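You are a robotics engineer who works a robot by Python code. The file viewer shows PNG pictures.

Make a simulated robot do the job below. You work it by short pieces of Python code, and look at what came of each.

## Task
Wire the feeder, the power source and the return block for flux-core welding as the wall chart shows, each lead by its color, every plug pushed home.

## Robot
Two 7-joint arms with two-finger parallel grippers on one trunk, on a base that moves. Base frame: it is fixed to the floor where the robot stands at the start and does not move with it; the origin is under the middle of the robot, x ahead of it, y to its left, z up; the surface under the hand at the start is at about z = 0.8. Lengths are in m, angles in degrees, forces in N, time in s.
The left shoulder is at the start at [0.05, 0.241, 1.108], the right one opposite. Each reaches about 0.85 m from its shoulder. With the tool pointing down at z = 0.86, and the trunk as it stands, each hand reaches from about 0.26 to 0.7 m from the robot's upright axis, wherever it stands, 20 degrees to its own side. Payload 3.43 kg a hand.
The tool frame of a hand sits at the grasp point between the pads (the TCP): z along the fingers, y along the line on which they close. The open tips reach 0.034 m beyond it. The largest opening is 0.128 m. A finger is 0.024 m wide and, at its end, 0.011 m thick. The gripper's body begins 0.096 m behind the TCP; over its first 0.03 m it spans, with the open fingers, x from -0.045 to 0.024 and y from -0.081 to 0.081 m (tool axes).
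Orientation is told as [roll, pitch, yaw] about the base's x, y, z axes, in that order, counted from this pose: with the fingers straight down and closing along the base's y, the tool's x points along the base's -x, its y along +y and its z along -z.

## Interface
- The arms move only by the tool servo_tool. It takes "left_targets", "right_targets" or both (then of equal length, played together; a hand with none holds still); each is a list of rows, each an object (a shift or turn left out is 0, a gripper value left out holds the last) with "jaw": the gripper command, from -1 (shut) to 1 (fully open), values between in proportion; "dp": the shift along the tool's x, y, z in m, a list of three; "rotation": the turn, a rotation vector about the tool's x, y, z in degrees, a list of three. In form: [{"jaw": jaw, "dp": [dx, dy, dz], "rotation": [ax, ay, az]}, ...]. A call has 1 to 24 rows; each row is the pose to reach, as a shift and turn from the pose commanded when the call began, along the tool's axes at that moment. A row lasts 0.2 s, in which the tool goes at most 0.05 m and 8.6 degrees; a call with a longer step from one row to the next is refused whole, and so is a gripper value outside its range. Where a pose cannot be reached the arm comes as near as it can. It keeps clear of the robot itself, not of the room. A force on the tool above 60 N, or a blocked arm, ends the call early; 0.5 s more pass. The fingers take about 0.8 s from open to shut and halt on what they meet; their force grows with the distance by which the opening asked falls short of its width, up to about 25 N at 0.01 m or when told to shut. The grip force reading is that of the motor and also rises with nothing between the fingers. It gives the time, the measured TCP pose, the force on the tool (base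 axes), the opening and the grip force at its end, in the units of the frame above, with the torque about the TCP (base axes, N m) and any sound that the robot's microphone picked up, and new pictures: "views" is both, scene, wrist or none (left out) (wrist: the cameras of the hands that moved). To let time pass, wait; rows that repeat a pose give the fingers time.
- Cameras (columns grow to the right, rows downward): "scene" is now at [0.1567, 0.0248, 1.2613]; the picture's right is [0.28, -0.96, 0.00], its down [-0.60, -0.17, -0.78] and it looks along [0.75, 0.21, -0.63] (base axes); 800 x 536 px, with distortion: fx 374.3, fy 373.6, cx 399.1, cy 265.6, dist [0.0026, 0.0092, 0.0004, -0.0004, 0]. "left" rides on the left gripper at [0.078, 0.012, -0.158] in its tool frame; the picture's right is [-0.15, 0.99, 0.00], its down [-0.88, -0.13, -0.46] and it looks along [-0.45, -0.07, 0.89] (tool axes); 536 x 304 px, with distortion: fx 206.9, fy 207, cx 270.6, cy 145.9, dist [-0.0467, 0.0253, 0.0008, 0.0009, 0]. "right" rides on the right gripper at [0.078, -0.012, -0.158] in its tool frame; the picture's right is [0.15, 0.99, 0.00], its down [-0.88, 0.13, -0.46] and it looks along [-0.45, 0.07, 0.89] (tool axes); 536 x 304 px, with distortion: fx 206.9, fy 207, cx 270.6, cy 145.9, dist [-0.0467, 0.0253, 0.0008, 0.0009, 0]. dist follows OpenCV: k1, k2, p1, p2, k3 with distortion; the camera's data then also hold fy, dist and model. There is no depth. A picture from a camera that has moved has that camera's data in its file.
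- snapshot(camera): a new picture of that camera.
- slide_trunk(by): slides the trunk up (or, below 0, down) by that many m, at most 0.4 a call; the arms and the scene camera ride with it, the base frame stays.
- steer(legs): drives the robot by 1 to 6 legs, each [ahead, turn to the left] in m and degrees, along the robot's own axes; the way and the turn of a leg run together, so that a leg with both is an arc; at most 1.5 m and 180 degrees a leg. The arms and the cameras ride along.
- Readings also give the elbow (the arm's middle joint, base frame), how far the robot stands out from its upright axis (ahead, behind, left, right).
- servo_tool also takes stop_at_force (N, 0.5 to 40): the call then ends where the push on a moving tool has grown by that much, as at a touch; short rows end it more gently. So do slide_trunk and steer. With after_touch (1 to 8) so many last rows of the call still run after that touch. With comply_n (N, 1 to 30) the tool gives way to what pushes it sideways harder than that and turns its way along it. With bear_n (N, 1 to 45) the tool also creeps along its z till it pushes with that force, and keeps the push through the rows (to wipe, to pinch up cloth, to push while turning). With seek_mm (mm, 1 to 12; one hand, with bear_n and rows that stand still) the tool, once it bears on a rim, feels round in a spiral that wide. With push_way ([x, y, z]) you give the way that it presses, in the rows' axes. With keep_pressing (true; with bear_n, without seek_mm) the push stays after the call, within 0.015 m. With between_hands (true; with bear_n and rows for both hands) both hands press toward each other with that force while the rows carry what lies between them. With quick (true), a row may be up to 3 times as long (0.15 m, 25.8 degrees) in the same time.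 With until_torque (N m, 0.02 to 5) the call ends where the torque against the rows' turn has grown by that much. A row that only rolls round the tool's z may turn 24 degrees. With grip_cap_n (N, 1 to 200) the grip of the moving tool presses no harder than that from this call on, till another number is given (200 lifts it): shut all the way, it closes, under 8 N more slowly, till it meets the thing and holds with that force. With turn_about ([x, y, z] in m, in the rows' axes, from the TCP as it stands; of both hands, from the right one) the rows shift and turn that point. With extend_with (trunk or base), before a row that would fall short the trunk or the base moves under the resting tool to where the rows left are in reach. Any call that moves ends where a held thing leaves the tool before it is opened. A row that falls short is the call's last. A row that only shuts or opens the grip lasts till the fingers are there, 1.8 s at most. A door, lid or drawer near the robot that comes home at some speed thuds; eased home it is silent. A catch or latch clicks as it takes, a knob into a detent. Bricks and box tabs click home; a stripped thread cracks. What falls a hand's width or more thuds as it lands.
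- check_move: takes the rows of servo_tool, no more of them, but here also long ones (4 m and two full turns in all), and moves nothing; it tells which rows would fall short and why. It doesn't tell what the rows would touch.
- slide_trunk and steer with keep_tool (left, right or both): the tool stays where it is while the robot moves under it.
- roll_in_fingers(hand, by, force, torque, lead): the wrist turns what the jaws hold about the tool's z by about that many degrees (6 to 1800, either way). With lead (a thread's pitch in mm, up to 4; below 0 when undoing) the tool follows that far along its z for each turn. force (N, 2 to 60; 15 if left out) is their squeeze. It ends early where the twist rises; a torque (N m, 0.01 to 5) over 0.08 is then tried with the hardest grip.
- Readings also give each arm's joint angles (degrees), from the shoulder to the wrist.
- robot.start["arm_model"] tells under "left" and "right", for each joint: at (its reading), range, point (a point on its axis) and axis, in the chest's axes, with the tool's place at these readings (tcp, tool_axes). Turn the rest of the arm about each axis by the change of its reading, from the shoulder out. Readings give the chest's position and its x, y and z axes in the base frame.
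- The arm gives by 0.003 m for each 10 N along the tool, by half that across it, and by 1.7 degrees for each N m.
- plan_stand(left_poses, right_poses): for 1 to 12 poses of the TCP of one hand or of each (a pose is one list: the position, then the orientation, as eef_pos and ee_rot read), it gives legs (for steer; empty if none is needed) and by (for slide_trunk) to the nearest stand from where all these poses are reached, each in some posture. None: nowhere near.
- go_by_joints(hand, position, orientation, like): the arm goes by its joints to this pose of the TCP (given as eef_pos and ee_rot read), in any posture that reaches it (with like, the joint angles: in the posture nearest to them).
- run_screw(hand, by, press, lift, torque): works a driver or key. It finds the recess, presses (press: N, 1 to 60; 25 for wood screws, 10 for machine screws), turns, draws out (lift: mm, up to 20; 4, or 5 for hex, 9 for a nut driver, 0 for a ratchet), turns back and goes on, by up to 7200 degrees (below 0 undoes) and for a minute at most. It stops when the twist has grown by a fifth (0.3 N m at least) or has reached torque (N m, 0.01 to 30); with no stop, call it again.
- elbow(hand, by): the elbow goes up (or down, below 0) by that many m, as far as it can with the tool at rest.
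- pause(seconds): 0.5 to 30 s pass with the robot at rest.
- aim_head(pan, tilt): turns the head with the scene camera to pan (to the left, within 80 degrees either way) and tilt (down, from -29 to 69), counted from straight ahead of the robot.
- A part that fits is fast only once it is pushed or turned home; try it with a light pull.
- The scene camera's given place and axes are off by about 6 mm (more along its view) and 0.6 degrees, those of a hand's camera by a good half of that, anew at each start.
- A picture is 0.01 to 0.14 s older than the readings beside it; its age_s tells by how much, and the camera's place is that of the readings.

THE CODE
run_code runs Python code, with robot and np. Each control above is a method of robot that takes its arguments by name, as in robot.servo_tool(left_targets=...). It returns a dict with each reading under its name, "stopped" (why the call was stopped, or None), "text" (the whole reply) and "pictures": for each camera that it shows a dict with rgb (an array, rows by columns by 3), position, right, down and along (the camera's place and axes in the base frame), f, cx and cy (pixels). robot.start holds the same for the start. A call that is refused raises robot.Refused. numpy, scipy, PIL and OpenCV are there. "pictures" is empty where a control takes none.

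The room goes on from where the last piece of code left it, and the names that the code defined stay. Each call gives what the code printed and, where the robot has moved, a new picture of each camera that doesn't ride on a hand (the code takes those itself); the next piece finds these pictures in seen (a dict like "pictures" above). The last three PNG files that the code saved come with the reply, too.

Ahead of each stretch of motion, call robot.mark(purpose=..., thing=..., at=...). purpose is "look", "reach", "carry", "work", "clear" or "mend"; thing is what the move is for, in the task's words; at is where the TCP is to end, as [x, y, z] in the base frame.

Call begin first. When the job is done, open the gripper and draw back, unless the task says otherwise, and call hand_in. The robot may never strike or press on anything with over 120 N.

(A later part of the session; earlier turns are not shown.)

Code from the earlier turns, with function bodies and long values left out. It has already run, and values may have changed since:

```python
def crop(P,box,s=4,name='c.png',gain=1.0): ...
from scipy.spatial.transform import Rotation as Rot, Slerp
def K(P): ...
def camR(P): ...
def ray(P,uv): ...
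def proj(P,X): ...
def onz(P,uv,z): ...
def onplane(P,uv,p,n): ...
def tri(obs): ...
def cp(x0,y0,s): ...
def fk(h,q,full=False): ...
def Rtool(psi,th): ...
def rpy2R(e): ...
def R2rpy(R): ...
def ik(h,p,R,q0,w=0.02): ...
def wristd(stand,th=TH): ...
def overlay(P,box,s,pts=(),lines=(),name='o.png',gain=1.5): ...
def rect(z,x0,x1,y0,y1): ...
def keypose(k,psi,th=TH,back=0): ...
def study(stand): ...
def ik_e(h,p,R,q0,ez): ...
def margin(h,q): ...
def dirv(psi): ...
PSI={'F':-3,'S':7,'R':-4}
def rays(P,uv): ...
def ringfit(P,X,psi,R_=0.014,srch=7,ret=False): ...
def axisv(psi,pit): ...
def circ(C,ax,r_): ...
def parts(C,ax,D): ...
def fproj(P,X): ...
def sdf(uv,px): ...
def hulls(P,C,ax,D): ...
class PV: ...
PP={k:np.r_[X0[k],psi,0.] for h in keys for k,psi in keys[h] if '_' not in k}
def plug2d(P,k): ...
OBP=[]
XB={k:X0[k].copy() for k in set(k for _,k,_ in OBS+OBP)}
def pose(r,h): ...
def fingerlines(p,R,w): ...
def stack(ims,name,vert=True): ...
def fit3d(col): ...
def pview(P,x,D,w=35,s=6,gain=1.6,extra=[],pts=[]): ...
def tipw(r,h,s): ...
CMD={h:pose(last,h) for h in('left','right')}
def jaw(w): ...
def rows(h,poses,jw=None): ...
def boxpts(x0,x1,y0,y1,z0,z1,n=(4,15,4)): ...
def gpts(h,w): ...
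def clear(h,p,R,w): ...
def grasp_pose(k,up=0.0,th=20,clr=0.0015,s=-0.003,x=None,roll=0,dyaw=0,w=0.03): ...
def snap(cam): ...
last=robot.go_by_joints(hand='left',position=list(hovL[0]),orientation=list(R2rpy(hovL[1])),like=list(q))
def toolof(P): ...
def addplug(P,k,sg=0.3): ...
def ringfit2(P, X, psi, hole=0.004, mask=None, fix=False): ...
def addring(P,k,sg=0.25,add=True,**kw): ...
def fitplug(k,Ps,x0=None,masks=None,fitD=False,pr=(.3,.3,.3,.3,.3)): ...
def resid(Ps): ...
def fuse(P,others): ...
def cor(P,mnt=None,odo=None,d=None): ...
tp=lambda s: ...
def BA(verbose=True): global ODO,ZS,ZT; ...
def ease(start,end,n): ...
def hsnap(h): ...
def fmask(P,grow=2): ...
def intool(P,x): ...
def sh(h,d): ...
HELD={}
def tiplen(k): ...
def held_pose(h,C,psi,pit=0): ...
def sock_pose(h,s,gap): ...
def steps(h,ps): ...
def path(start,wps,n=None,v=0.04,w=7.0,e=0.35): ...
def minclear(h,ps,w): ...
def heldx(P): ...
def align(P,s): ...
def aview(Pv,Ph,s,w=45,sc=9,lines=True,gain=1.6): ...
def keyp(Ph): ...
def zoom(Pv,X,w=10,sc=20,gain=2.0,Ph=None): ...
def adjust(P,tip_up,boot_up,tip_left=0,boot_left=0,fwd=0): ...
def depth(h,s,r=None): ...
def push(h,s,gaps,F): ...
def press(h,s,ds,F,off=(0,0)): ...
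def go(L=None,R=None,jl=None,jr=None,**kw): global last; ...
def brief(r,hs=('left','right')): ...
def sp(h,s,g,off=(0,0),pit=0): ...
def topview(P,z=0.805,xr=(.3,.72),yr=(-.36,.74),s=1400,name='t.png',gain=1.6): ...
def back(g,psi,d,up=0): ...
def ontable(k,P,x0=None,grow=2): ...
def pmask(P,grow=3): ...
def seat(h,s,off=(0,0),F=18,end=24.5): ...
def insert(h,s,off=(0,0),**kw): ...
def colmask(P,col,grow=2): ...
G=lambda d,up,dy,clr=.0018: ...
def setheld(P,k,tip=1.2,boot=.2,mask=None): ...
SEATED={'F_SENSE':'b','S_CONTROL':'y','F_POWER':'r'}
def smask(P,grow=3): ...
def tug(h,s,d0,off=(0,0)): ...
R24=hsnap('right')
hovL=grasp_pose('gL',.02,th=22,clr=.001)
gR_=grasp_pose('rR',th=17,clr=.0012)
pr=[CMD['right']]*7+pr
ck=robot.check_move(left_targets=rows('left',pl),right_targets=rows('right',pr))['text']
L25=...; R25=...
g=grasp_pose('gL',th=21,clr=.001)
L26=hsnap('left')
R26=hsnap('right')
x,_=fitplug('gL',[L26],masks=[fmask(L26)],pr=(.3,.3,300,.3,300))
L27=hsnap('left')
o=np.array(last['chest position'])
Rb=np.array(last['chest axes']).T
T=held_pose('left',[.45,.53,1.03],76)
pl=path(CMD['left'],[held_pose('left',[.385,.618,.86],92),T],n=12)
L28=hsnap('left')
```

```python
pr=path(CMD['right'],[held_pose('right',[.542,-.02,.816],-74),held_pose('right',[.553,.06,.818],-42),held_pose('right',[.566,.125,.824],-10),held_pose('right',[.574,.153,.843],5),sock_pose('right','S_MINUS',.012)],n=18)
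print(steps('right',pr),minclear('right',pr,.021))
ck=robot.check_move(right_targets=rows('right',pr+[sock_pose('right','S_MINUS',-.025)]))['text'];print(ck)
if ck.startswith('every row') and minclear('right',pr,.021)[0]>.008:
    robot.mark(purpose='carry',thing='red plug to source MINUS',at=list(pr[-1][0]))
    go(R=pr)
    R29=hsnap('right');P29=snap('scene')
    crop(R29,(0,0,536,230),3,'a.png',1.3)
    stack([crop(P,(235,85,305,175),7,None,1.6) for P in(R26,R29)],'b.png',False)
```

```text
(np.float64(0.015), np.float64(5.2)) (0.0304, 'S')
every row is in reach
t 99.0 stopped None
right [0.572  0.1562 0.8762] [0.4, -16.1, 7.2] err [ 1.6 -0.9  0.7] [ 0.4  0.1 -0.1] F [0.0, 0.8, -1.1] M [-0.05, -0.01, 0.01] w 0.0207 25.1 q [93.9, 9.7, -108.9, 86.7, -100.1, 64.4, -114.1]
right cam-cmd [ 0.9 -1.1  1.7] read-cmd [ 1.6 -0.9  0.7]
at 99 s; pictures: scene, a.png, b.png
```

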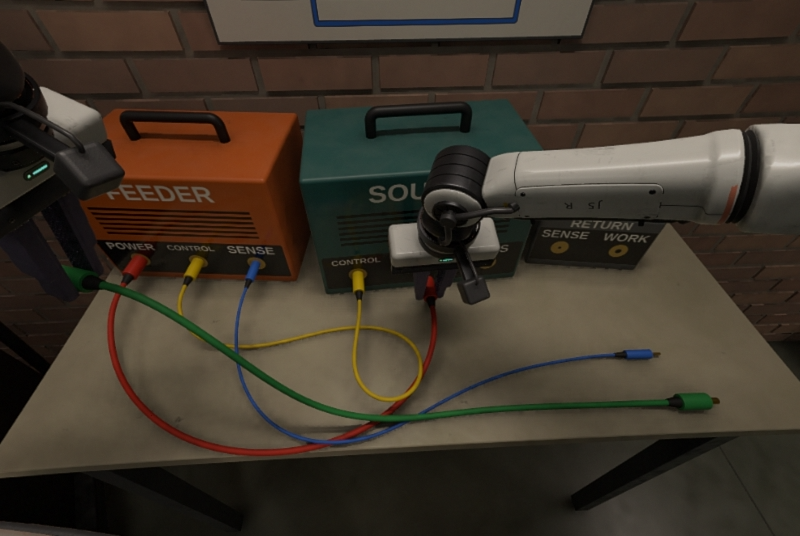

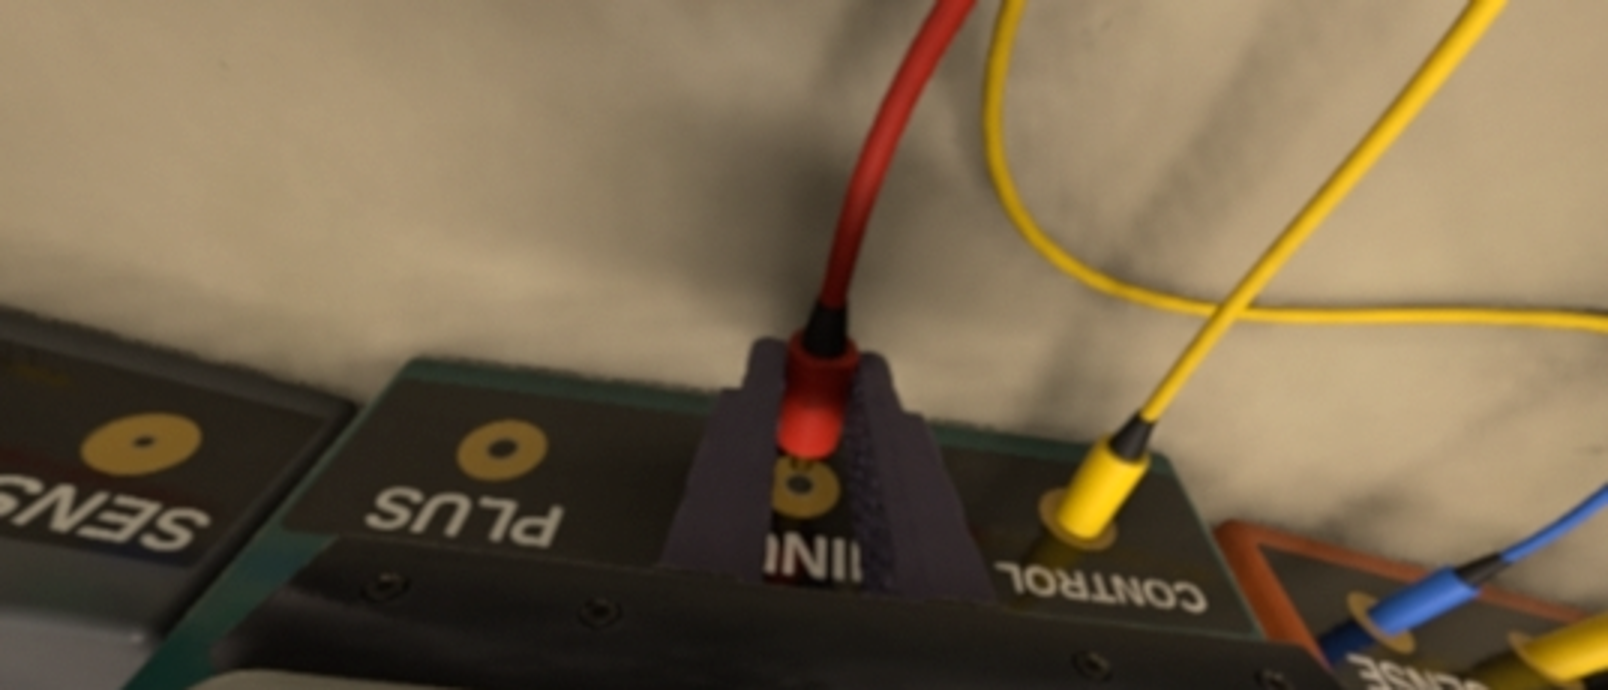

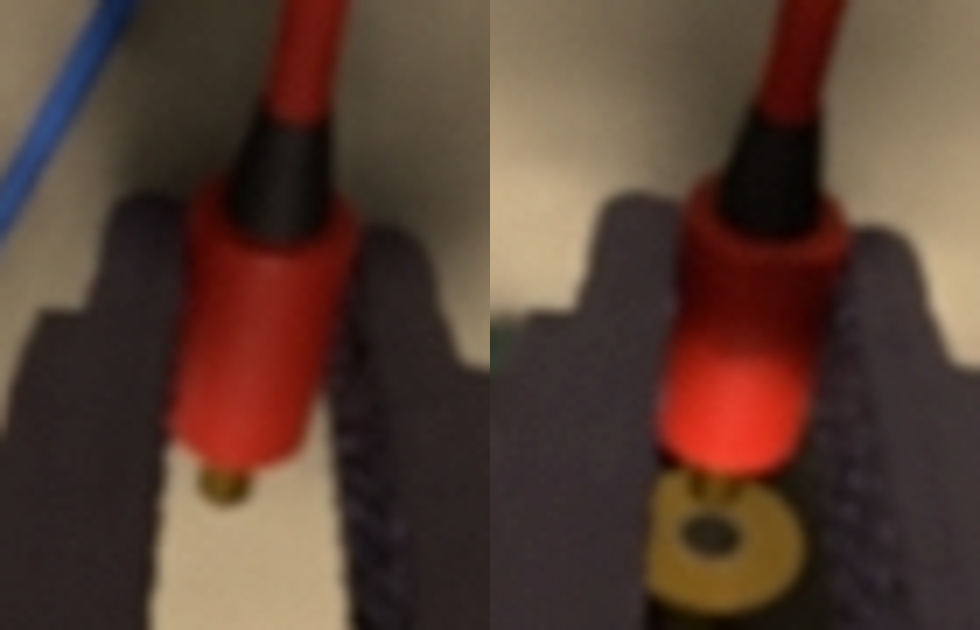

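```python
m=pmask(R29)&smask(R29,2)
addring(R29,'S_MINUS',.2,mask=m,fix=True);addring(R29,'S_PLUS',.15);addring(R29,'R_SENSE',.15)
BA(False);align(R29,'S_MINUS')
stack([aview(R29,R29,'S_MINUS'),stack([zoom(R26,keyp(R26)[0],Ph=R26),zoom(R29,keyp(R29)[1],Ph=R29)],None)],'a.png',False)
```

```text
right S_MINUS d mm [ 0.  -0.1  0.1] [15.1  4.8] 2.7
right S_PLUS d mm [ 0.  -0.2  0.1] [15.2  5.1] 1.0
right R_SENSE d mm [-0.  -0.3  0.4] [15.1  2.5] 1.6
scene [ 3.3  3.5 -6.6] [0.09 0.22 0.28] [0.9 0.9 0.6]
left [ 1.9 -1.3  8.5] [-0.13  0.16  0.  ] [0.4 0.5 0.5]
right [-1.   3.1 -0.6] [-0.21  0.06 -0.02] [0.4 0.6 0.5]
zt 0.8008 0.0007 zs 0.851 rms 0.45 {'F': -2.13, 'S': 7.4, 'R': -4.58}
S_MINUS gap,left,up mm [11.1  0.6 -0.6] yaw,pitch -0.1 -0.0 true-cmd [ 0.9 -0.6  0.6]
at 99 s; pictures: a.png
```

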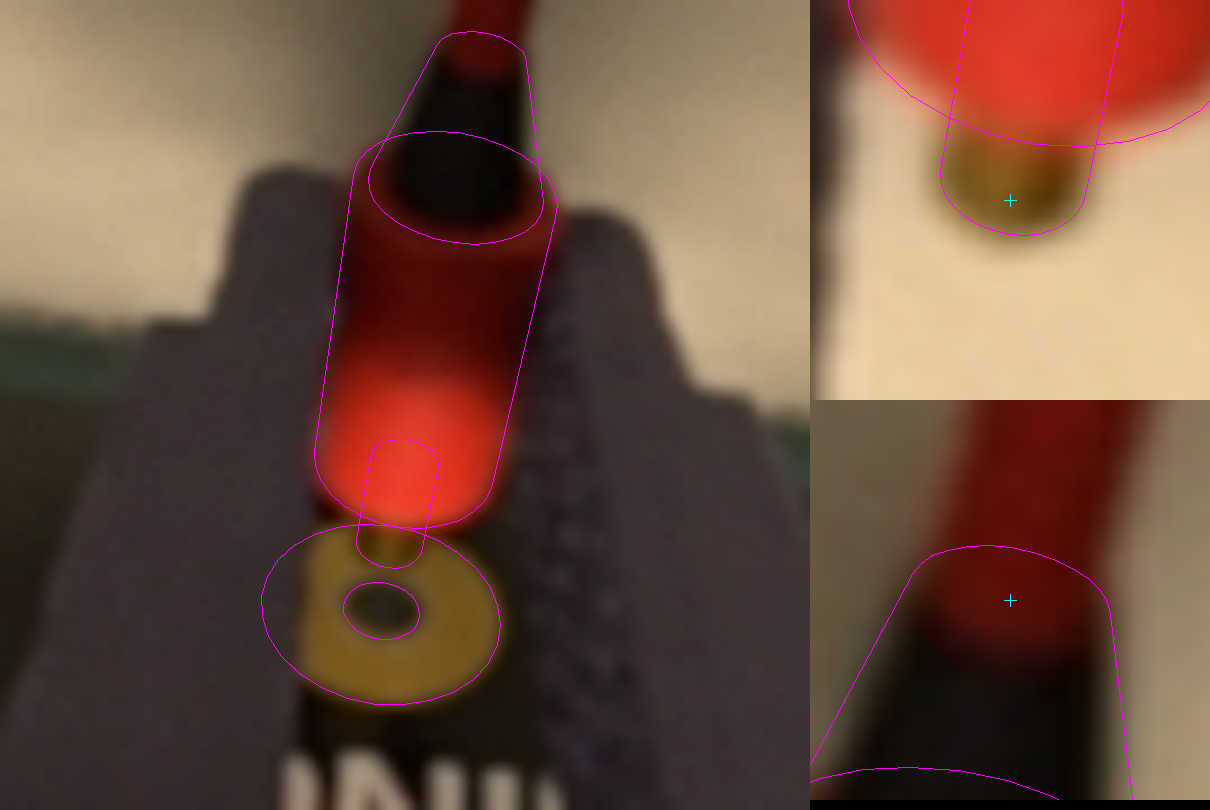

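```python
CMD['right']=cor(R29)['tool']
def tug(h,s,d0,off=(0,0)):
    H=h[0].upper();d0=(d0+16.2)/2;go(**{H:([] if last['stopped'] else [sp(h,s,d0+3,(off[0],off[1]+.5),.6)])+[sp(h,s,d0-.8,off,.1)]+[sp(h,s,d0-2.2,off)]*3});d=depth(h,s);print('after pull',d);return d
robot.mark(purpose='work',thing='red plug into source MINUS',at=list(sp('right','S_MINUS',16)[0]))
ok=insert('right','S_MINUS',(0,.1),end=24);print(ok)
R30=hsnap('right');P30=snap('scene')
stack([aview(R30,R30,'S_MINUS',lines=False)],'a.png',False)
topview(P30,name='b.png')
```

```text
t 101.2 stopped None
right [0.5909 0.1601 0.8755] [-0.2, -16.4, 7.7] err [-1.1  0.2 -0.2] [-0.2  0.1  0.2] F [-3.6, -0.4, -0.1] M [0.0, 0.06, 0.0] w 0.0207 25.5 q [93.1, 7.3, -108.5, 81.1, -99.1, 64.4, -117.9]
depth [8.9 0.5 0.2]
t 102.7 stopped None
right [0.5977 0.161  0.8753] [-0.3, -16.4, 7.5] err [-7.8 -0.6 -0.5] [-0.4  1.   0. ] F [-15.7, -5.1, 2.8] M [-0.08, 0.17, -0.07] w 0.0207 25.1 q [92.7, 6.2, -108.3, 78.4, -98.7, 64.4, -119.4]
{'heard': 'snap'}
depth [15.7  0.3 -0. ]
t 103.8 stopped None
right [0.5977 0.161  0.8753] [-0.3, -16.4, 7.5] err [ 1.8  0.6 -0.3] [-0.3 -0.2  0. ] F [3.3, 0.6, -0.9] M [-0.02, -0.13, 0.01] w 0.0207 25.2 q [92.9, 6.5, -108.3, 79.1, -98.9, 64.5, -118.9]
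{'left_mean force': [-0.08, -0.21, -0.86], 'right_mean force': [3.11, 0.87, -1.03]}
after pull [15.7  0.3 -0. ]
True
right cam-cmd [1.5 0.4 1. ] read-cmd [ 1.8  0.6 -0.3]
at 104 s; pictures: scene, a.png, b.png
```

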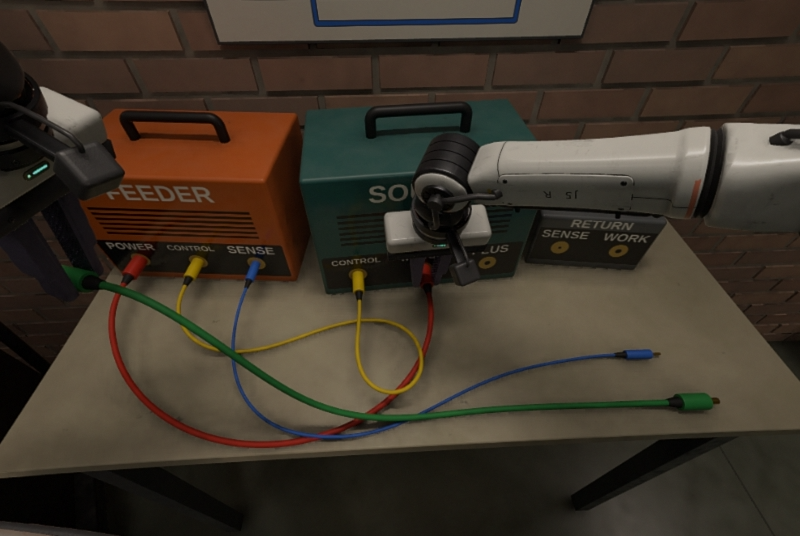

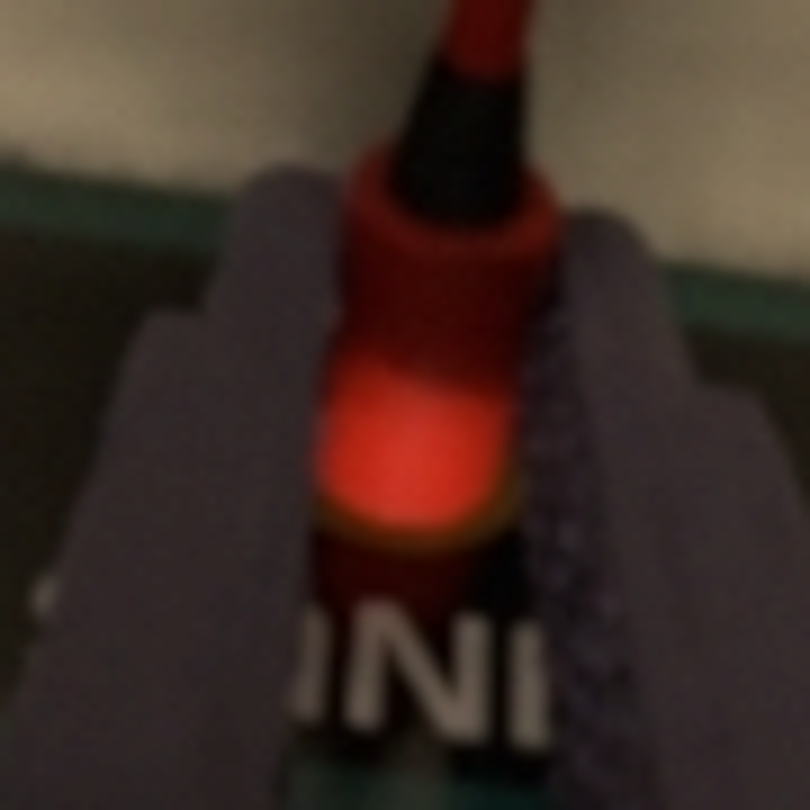

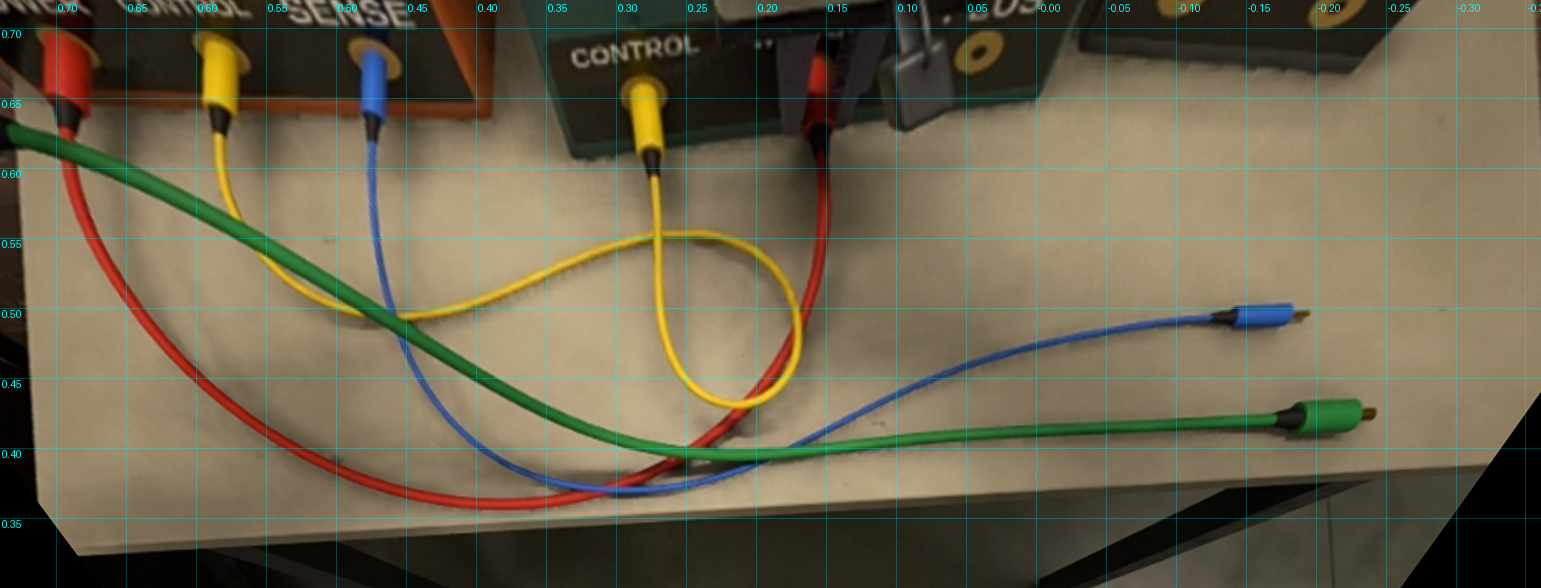

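```python
SEATED['S_MINUS']='r'
ontable('bR',P30,[.493,-.158,0,-87,0])
robot.mark(purpose='clear',thing='red plug',at=list(sh('right',[-.015,0,.045])[0]))
go(R=[sp('right','S_MINUS',15.5,(0,.1))],jr=jaw(.033))
hovR=grasp_pose('bR',.025,th=10,clr=0)
pr=path(CMD['right'],[sh('right',[-.015,0,.04]),(np.array([.545,.06,.94]),Rtool(-25,14)),(np.array([.497,-.125,.905]),Rtool(-78,10)),hovR],n=18)
print(steps('right',pr),minclear('right',pr,.033))
ck=robot.check_move(right_targets=rows('right',pr))['text'];print(ck)
if ck.startswith('every row'):
    robot.mark(purpose='reach',thing='blue lead, right plug',at=list(pr[-1][0]))
    go(R=pr,jr=[None]*5+[jaw(.026)])
    R31=hsnap('right');crop(R31,(0,0,536,230),3,'a.png',1.3)
```

```text
bR [  0.493   -0.158    0.8073 -88.0561   0.9966]
t 105.0 stopped None
right [0.5978 0.1613 0.8753] [-0.4, -16.0, 7.5] err [ 0.2  0.7 -0.3] [-0.4  0.1 -0. ] F [0.7, -0.6, -0.2] M [0.03, 0.01, -0.01] w 0.0328 0.0 q [92.7, 6.2, -108.1, 78.4, -98.2, 64.8, -119.7]
(np.float64(0.026), np.float64(6.3)) (0.0147, 'S')
every row is in reach
t 109.1 stopped None
right [ 0.4924 -0.151   0.8621] [0.0, -10.2, -87.8] err [-0.4 -1.2  0.7] [-0.2 -0.   0.3] F [-0.4, 0.0, 0.2] M [0.01, 0.02, -0.01] w 0.0258 0.1 q [98.0, 47.4, -116.2, 98.8, -95.8, 75.9, -48.1]
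right cam-cmd [0.1 0.2 0.8] read-cmd [-0.4 -1.2  0.7]
at 109 s; pictures: scene, a.png
```

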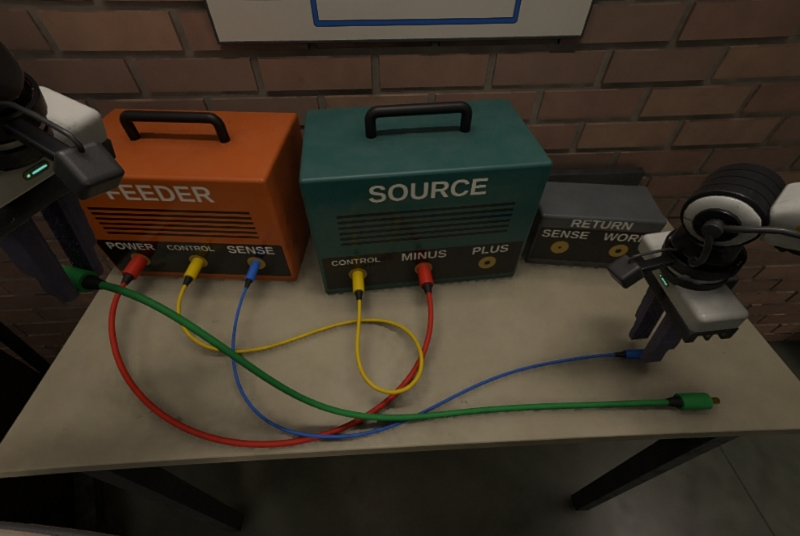

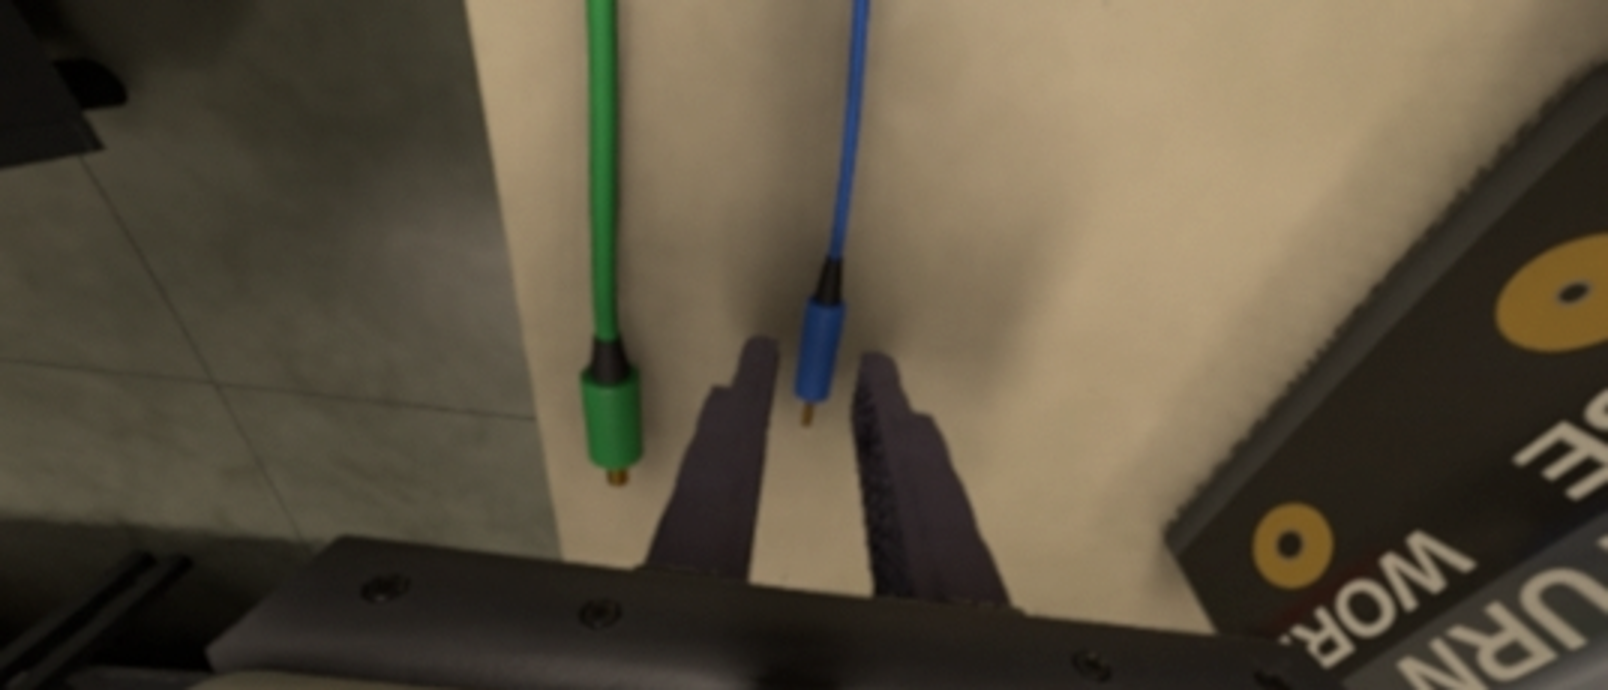

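```python
addring(R31,'R_WORK',.15);addring(R31,'R_SENSE',.2,fix=True);BA(False);print((cor(R31)['tool'][0]-CMD['right'][0])*1e3);CMD['right']=cor(R31)['tool']
ontable('bR',R31)
g=grasp_pose('bR',th=10,clr=0)
go(R=[back(g,0,0,u*1e-3) for u in(20,15,10,5.5,2.5,1,0,-1,-2,-3,-4)],stop_at_force=2.0)
print(g[0])
R32=hsnap('right');addring(R32,'R_WORK',.15);BA(False);print((cor(R32)['tool'][0]-g[0])*1e3)
CMD['right']=(cor(R32)['tool'][0],g[1]);setheld(R32,'bR',1.0)
print(clear('right',*sp('right','R_SENSE',17),.013))
crop(R32,(0,0,536,230),3,'a.png',1.3)
```

```text
right R_WORK d mm [ 0.   0.4 -0.3] [15.2  5.2] 1.3
right R_SENSE d mm [0.  0.  0.2] [15.1  2.9] 3.3
scene [ 3.5  3.5 -6.5] [0.09 0.2  0.28] [0.9 0.9 0.6]
left [ 1.9 -1.3  8.6] [-0.14  0.16 -0.  ] [0.4 0.5 0.5]
right [-1.1  3.  -0.6] [-0.25  0.07 -0.03] [0.4 0.5 0.5]
zt 0.8008 0.0007 zs 0.8509 rms 0.45 {'F': -2.12, 'S': 7.4, 'R': -4.62}
[-0.4516 -0.4468  0.9457]
bR [  0.4933  -0.1576   0.8073 -87.7775   1.0045]
t 111.4 stopped stopped in row 9 (right hand): the force on the tool changed by as much as was asked; the commanded pose now lies on the row's line, as far along as the tool got
right [ 0.4932 -0.1489  0.8355] [-0.1, -9.9, -87.7] err [0.3 0.6 3.2] [0.1 0.1 0.1] F [-0.5, 0.2, 0.7] M [0.01, 0.01, 0.01] w 0.0258 0.0 q [94.6, 46.4, -116.7, 96.7, -97.5, 72.8, -48.2]
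[ 0.4929 -0.1495  0.8363]
right cam-cmd [ 1.3 -1.7  1.3] read-cmd [0. 0. 0.]
right R_WORK d mm [-0.  -0.   0.1] [15.3  5.4] 1.5
scene [ 3.5  3.5 -6.5] [0.09 0.2  0.28] [0.9 0.9 0.5]
left [ 1.9 -1.3  8.6] [-0.14  0.16 -0.  ] [0.4 0.5 0.5]
right [-1.1  3.  -0.6] [-0.25  0.07 -0.03] [0.4 0.5 0.5]
zt 0.8008 0.0007 zs 0.8509 rms 0.44 {'F': -2.12, 'S': 7.4, 'R': -4.62}
[ 0.648   0.0532 -0.4505]
bR [  0.4927  -0.1579   0.8073 -87.7751   1.0108] was [  0.4933  -0.1576   0.8073 -87.7775   1.0045]
in tool [-0.0033 -0.0012  0.0296] [-0.9851 -0.0005  0.172 ]
{'body': (0.0036, 'S'), 'wrist': (0.0265, 'S'), 'cam': (0.0878, 'S'), 'fing': (0.008, 'R')}
at 111 s; pictures: scene, a.png
```

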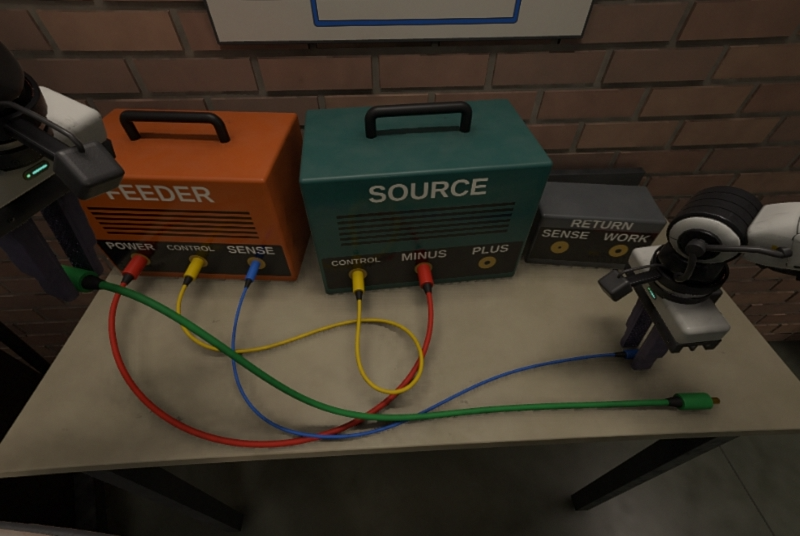

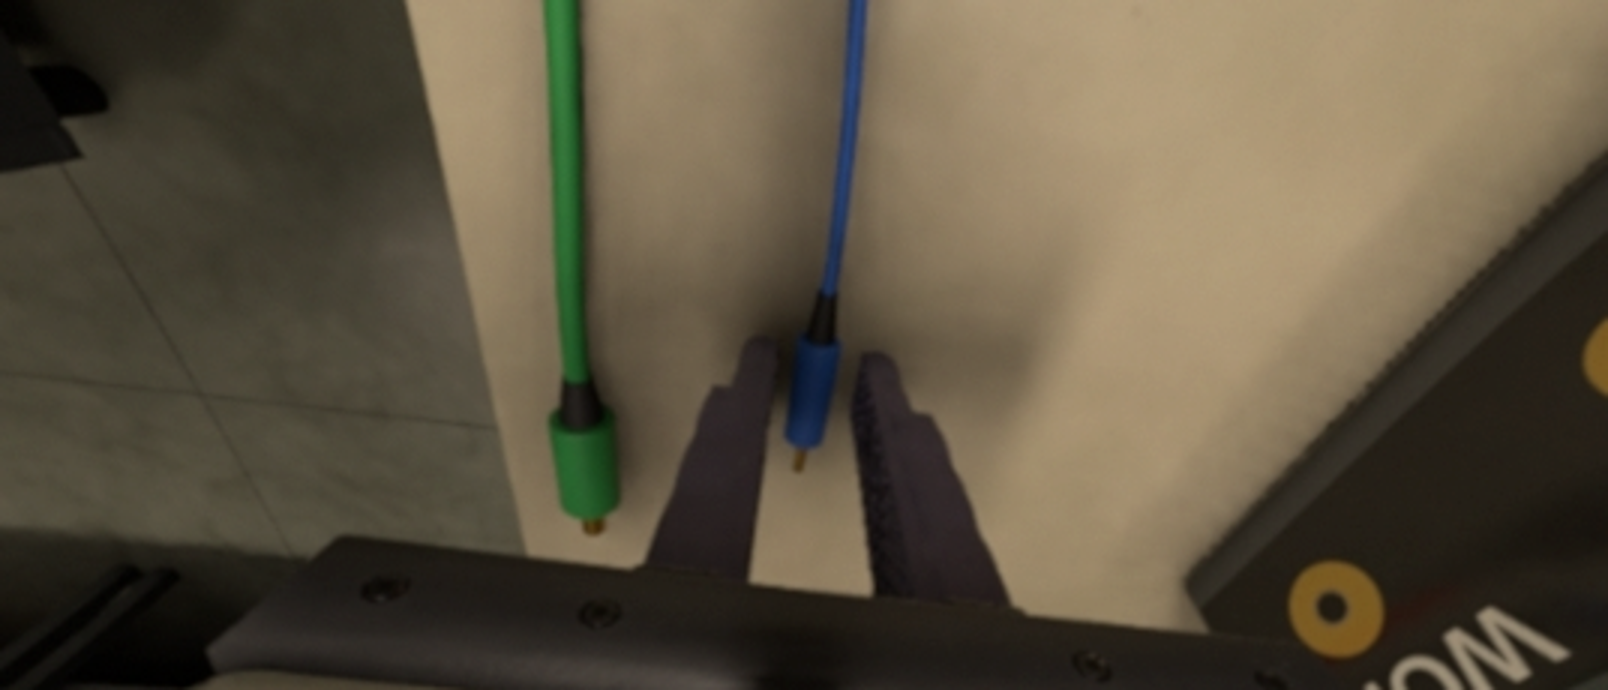

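```python
ROLL={'left':0,'right':0}
def held_pose(h,C,psi,pit=0,roll=None):
    k,c_,a_=HELD[h];th=np.degrees(np.arctan2(a_[2],-a_[0]));R=Rtool(psi-np.degrees(np.arcsin(a_[1])),th+pit)
    R=Rot.from_rotvec(axisv(psi,pit)*np.radians(ROLL[h] if roll is None else roll)).as_matrix()@R;return np.array(C)-R@c_,R
ROLL['right']=6
go(R=[sh('right',[-.0005,0,0])],jr=-1)
R33=hsnap('right')
pr=path(CMD['right'],[held_pose('right',[.495,-.156,.83],-87,roll=0),held_pose('right',[.535,-.125,.862],-50,roll=2),held_pose('right',[.59,-.085,.858],-14,roll=5),sock_pose('right','R_SENSE',.012)],n=18)
print(steps('right',pr),minclear('right',pr,.013),clear('right',*sp('right','R_SENSE',17),.013))
ck=robot.check_move(right_targets=rows('right',pr+[sock_pose('right','R_SENSE',-.025)]))['text'];print(ck)
if ck.startswith('every row') and .012<last['right_width']<.014 and minclear('right',pr,.013)[0]>.008:
    robot.mark(purpose='carry',thing='blue plug to return SENSE',at=list(pr[-1][0]))
    go(R=pr)
    R34=hsnap('right');P34=snap('scene')
    crop(R34,(0,0,536,230),3,'a.png',1.3)
    stack([crop(P,(235,85,305,175),7,None,1.6) for P in(R32,R33,R34)],'b.png',False)
```

```text
t 112.2 stopped None
right [ 0.4932 -0.1489  0.8355] [0.0, -9.9, -87.7] err [ 0.1  0.5 -0.4] [0.1 0.  0.1] F [-0.3, -0.4, 0.6] M [-0.03, 0.0, 0.0] w 0.0128 25.1 q [94.6, 46.4, -116.7, 96.7, -97.5, 72.8, -48.1]
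right cam-cmd [ 1.5 -1.2  0.8] read-cmd [ 0.1  0.5 -0.4]
(np.float64(0.019), np.float64(5.2)) (0.0174, 'S') {'body': (0.0168, 'S'), 'wrist': (0.0454, 'S'), 'cam': (0.1, 'S'), 'fing': (0.008, 'R')}
every row is in reach
t 116.3 stopped None
right [ 0.6234 -0.0766  0.8797] [6.1, -9.6, -5.8] err [-1.1  0.4  0.8] [-0.  -0.4 -0.2] F [0.5, 0.3, -0.1] M [-0.02, -0.02, -0.04] w 0.0127 25.2 q [91.9, 34.0, -106.1, 73.4, -84.8, 64.6, -144.4]
right cam-cmd [0.3 0.4 0.9] read-cmd [-1.1  0.4  0.8]
at 116 s; pictures: scene, a.png, b.png
```

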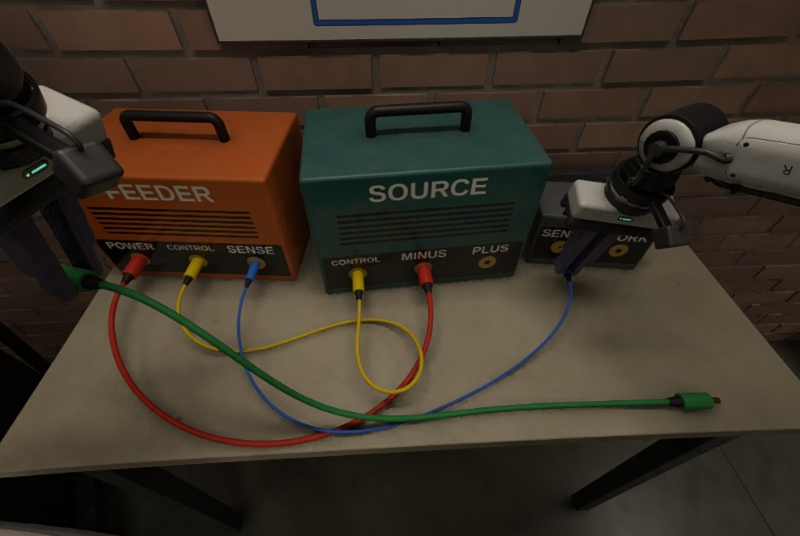

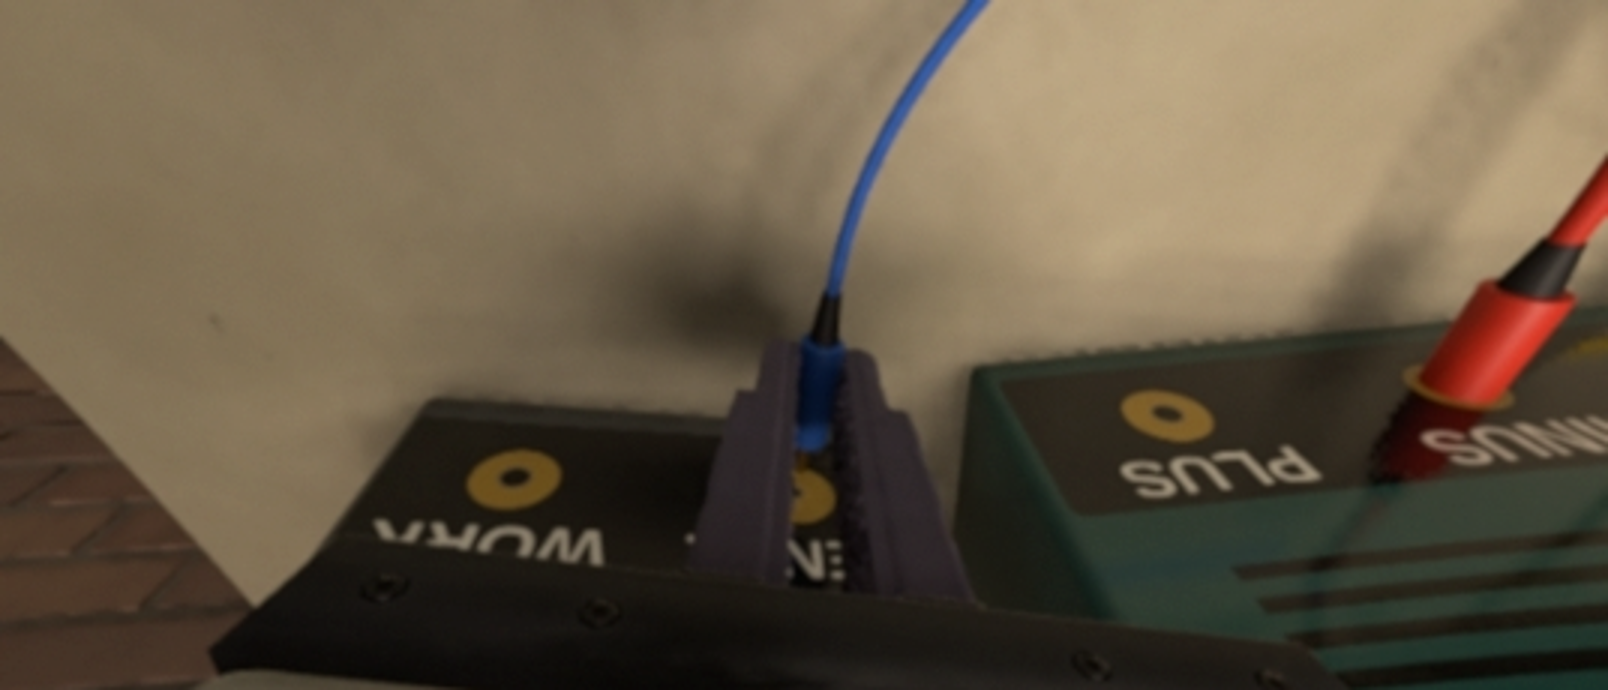

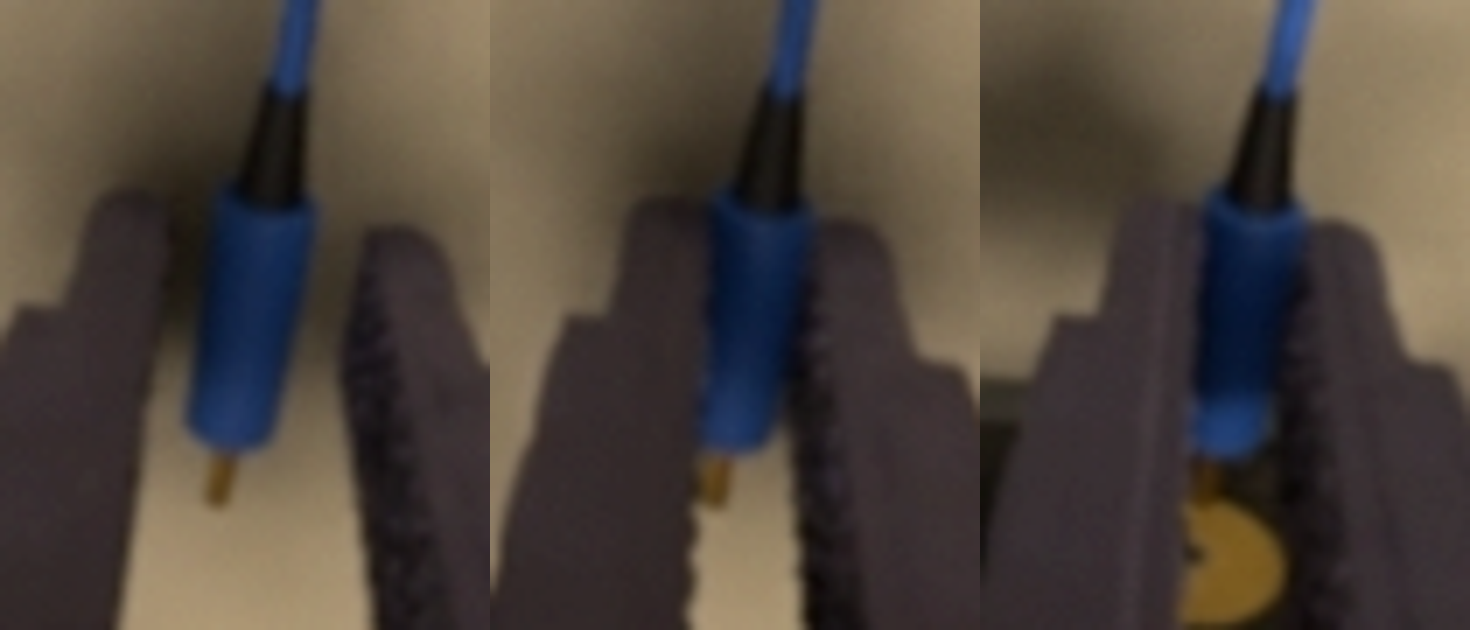

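```python
m=pmask(R34)&smask(R34,2)
addring(R34,'R_SENSE',.25,mask=m,fix=True);addring(R34,'S_PLUS',.15);addring(R34,'R_WORK',.15)
BA(False);align(R34,'R_SENSE')
stack([aview(R34,R34,'R_SENSE'),stack([zoom(R33,keyp(R33)[0],Ph=R33),zoom(R34,keyp(R34)[1],Ph=R34)],None)],'a.png',False)
```

```text
right R_SENSE d mm [ 0.   0.1 -0.3] [15.1  2.5] 0.7
right S_PLUS d mm [ 0.1 -0.6  0.6] [15.2  4.9] 1.7
right R_WORK d mm [-0.  -0.3 -0.3] [15.3  5.1] 1.6
scene [ 3.6  3.4 -6.5] [0.08 0.19 0.29] [0.9 0.9 0.5]
left [ 1.9 -1.3  8.6] [-0.14  0.17 -0.  ] [0.4 0.5 0.5]
right [-1.2  3.  -0.5] [-0.25  0.09 -0.04] [0.4 0.5 0.5]
zt 0.8008 0.0006 zs 0.8509 rms 0.44 {'F': -2.12, 'S': 7.43, 'R': -4.56}
R_SENSE gap,left,up mm [12.1 -0.3 -0.8] yaw,pitch -0.1 0.3 true-cmd [-0.3  0.4  0.5]
at 116 s; pictures: a.png
```

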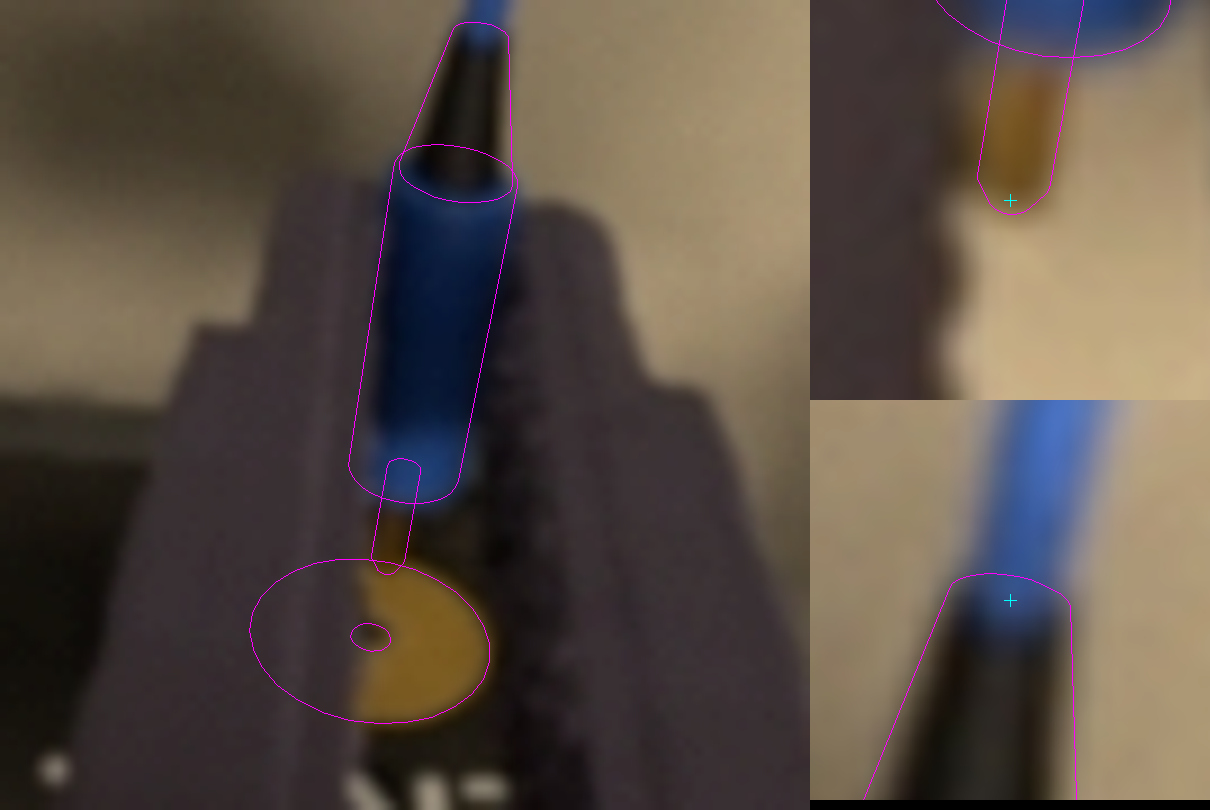

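```python
CMD['right']=cor(R34)['tool']
robot.mark(purpose='work',thing='blue plug into return SENSE',at=list(sp('right','R_SENSE',16)[0]))
ok=insert('right','R_SENSE',(0,.1),end=23.5,F=16);print(ok)
R35=hsnap('right');P35=snap('scene')
stack([aview(R35,R35,'R_SENSE',lines=False),aview(P35,R35,'R_SENSE',27,15,gain=2.5,lines=False)],'a.png',False)
addring(R35,'S_PLUS',add=False);addring(R35,'R_WORK',add=False)
```

```text
t 118.5 stopped None
right [ 0.6438 -0.0786  0.8791] [6.2, -8.9, -5.3] err [-2.4  0.2 -0. ] [0.2 0.6 0.3] F [-4.7, 1.3, -0.1] M [0.03, 0.1, 0.01] w 0.0127 25.1 q [90.5, 30.0, -104.7, 64.7, -82.5, 66.3, -149.6]
depth [ 7.3  0.2 -0. ]
t 120.1 stopped None
right [ 0.6501 -0.0797  0.8796] [6.3, -8.8, -5.6] err [-9.1  0.1  0.3] [ 0.4  1.6 -0. ] F [-18.6, 2.7, 2.0] M [0.05, 0.32, 0.05] w 0.0127 24.5 q [89.9, 28.4, -104.2, 61.2, -81.8, 66.8, -151.5]
{'heard': 'snap'}
depth [13.6 -0.5  0.4]
False
right cam-cmd [-7.7  1.1 -0. ] read-cmd [-9.1  0.1  0.3]
right S_PLUS d mm [ 0.4 -3.3  3.2] [14.8  4.8] 1.6
right R_WORK d mm [0.1 1.  3.5] [14.9  4.9] 1.4
at 120 s; pictures: scene, a.png
```

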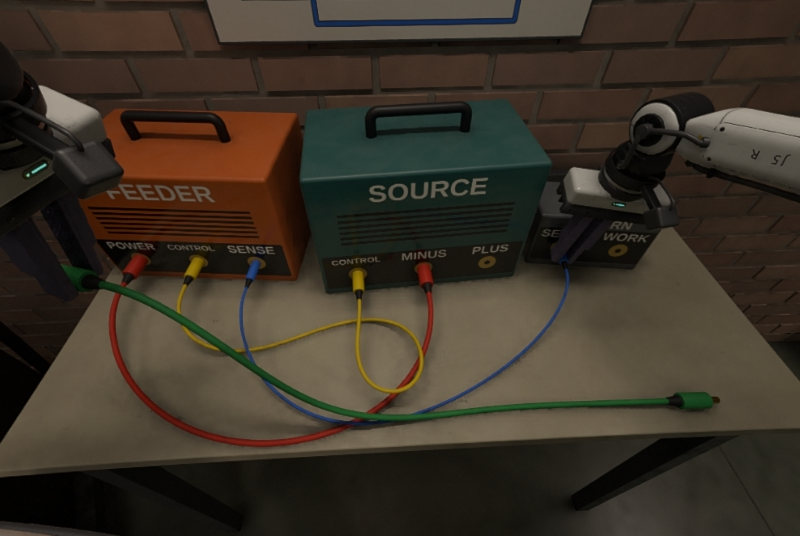

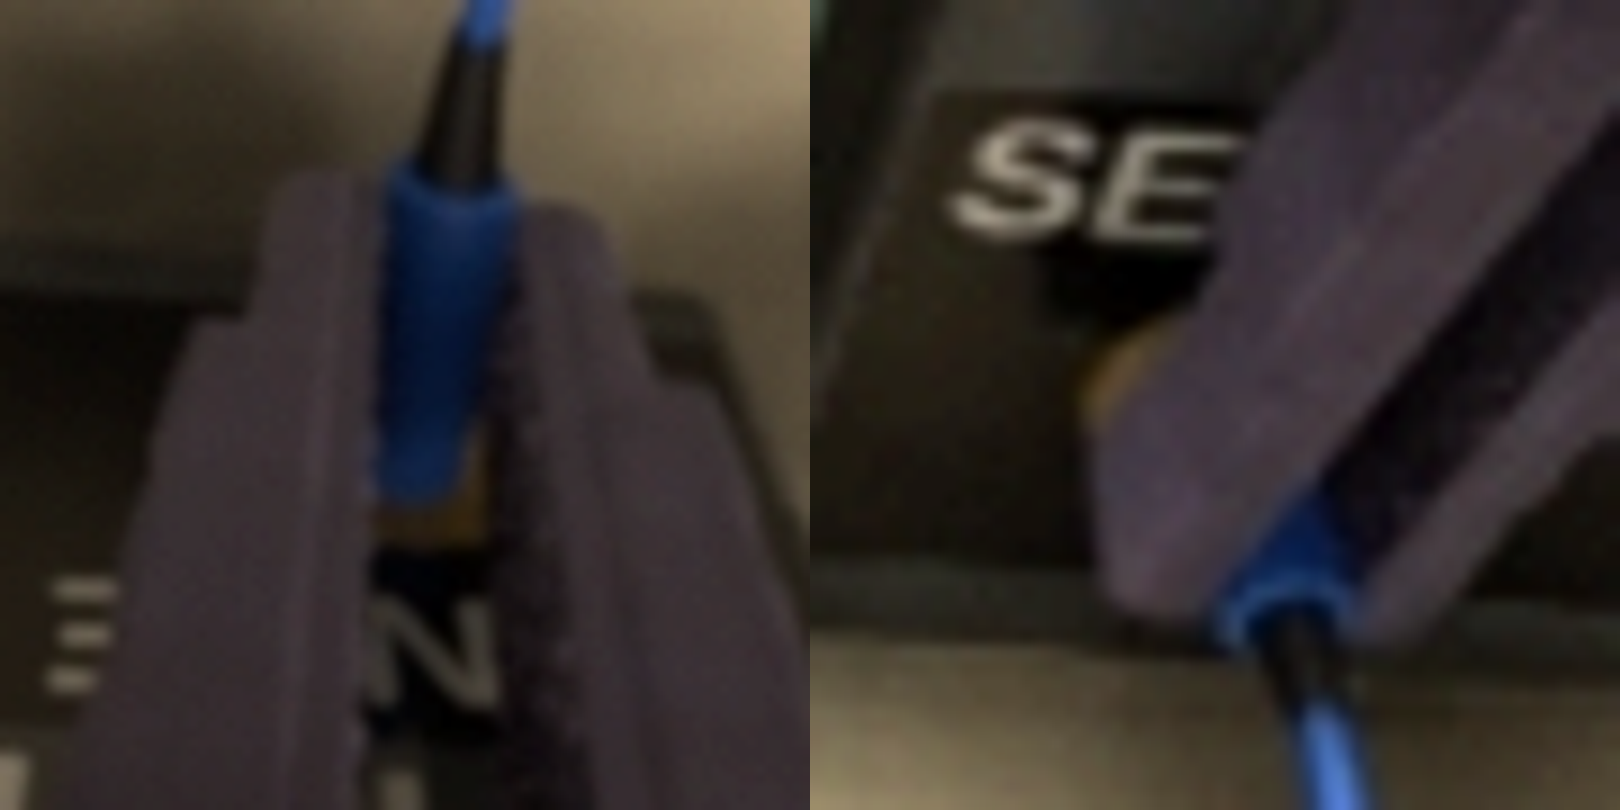

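```python
R35=snap('right');fuse(R35,[pose(last,'right')]);addring(R35,'S_PLUS',.15);addring(R35,'R_WORK',.15);BA(False);d=align(R35,'R_SENSE')
if -d@dirv(PSI['R'])>.0143: tug('right','R_SENSE',15,(0,.1))
```

```text
right S_PLUS d mm [-0.1  1.1 -1. ] [15.2  5. ] 1.8
right R_WORK d mm [-0.1 -0.6 -1. ] [15.3  5.1] 1.5
scene [ 3.5  3.4 -6.5] [0.08 0.2  0.29] [0.9 0.9 0.5]
left [ 1.9 -1.3  8.6] [-0.14  0.16  0.01] [0.4 0.5 0.5]
right [-1.2  3.  -0.5] [-0.25  0.08 -0.04] [0.4 0.5 0.5]
zt 0.8008 0.0006 zs 0.8509 rms 0.44 {'F': -2.13, 'S': 7.42, 'R': -4.58}
R_SENSE gap,left,up mm [-15.1  -0.2  -0.1] yaw,pitch 0.0 -0.3 true-cmd [-7.7  0.7 -0. ]
t 121.2 stopped None
right [ 0.6499 -0.0797  0.8793] [6.2, -9.3, -5.4] err [ 0.3 -0.6  0.3] [ 0.1 -0.1  0.2] F [2.6, 1.1, -2.0] M [-0.02, -0.1, 0.04] w 0.0127 24.8 q [90.1, 29.1, -104.3, 62.8, -82.5, 66.3, -150.6]
{'left_mean force': [-0.03, 0.22, -0.94], 'right_mean force': [1.83, 0.56, -1.03]}
after pull [13.7 -0.4  0.4]
at 121 s; pictures: scene
```

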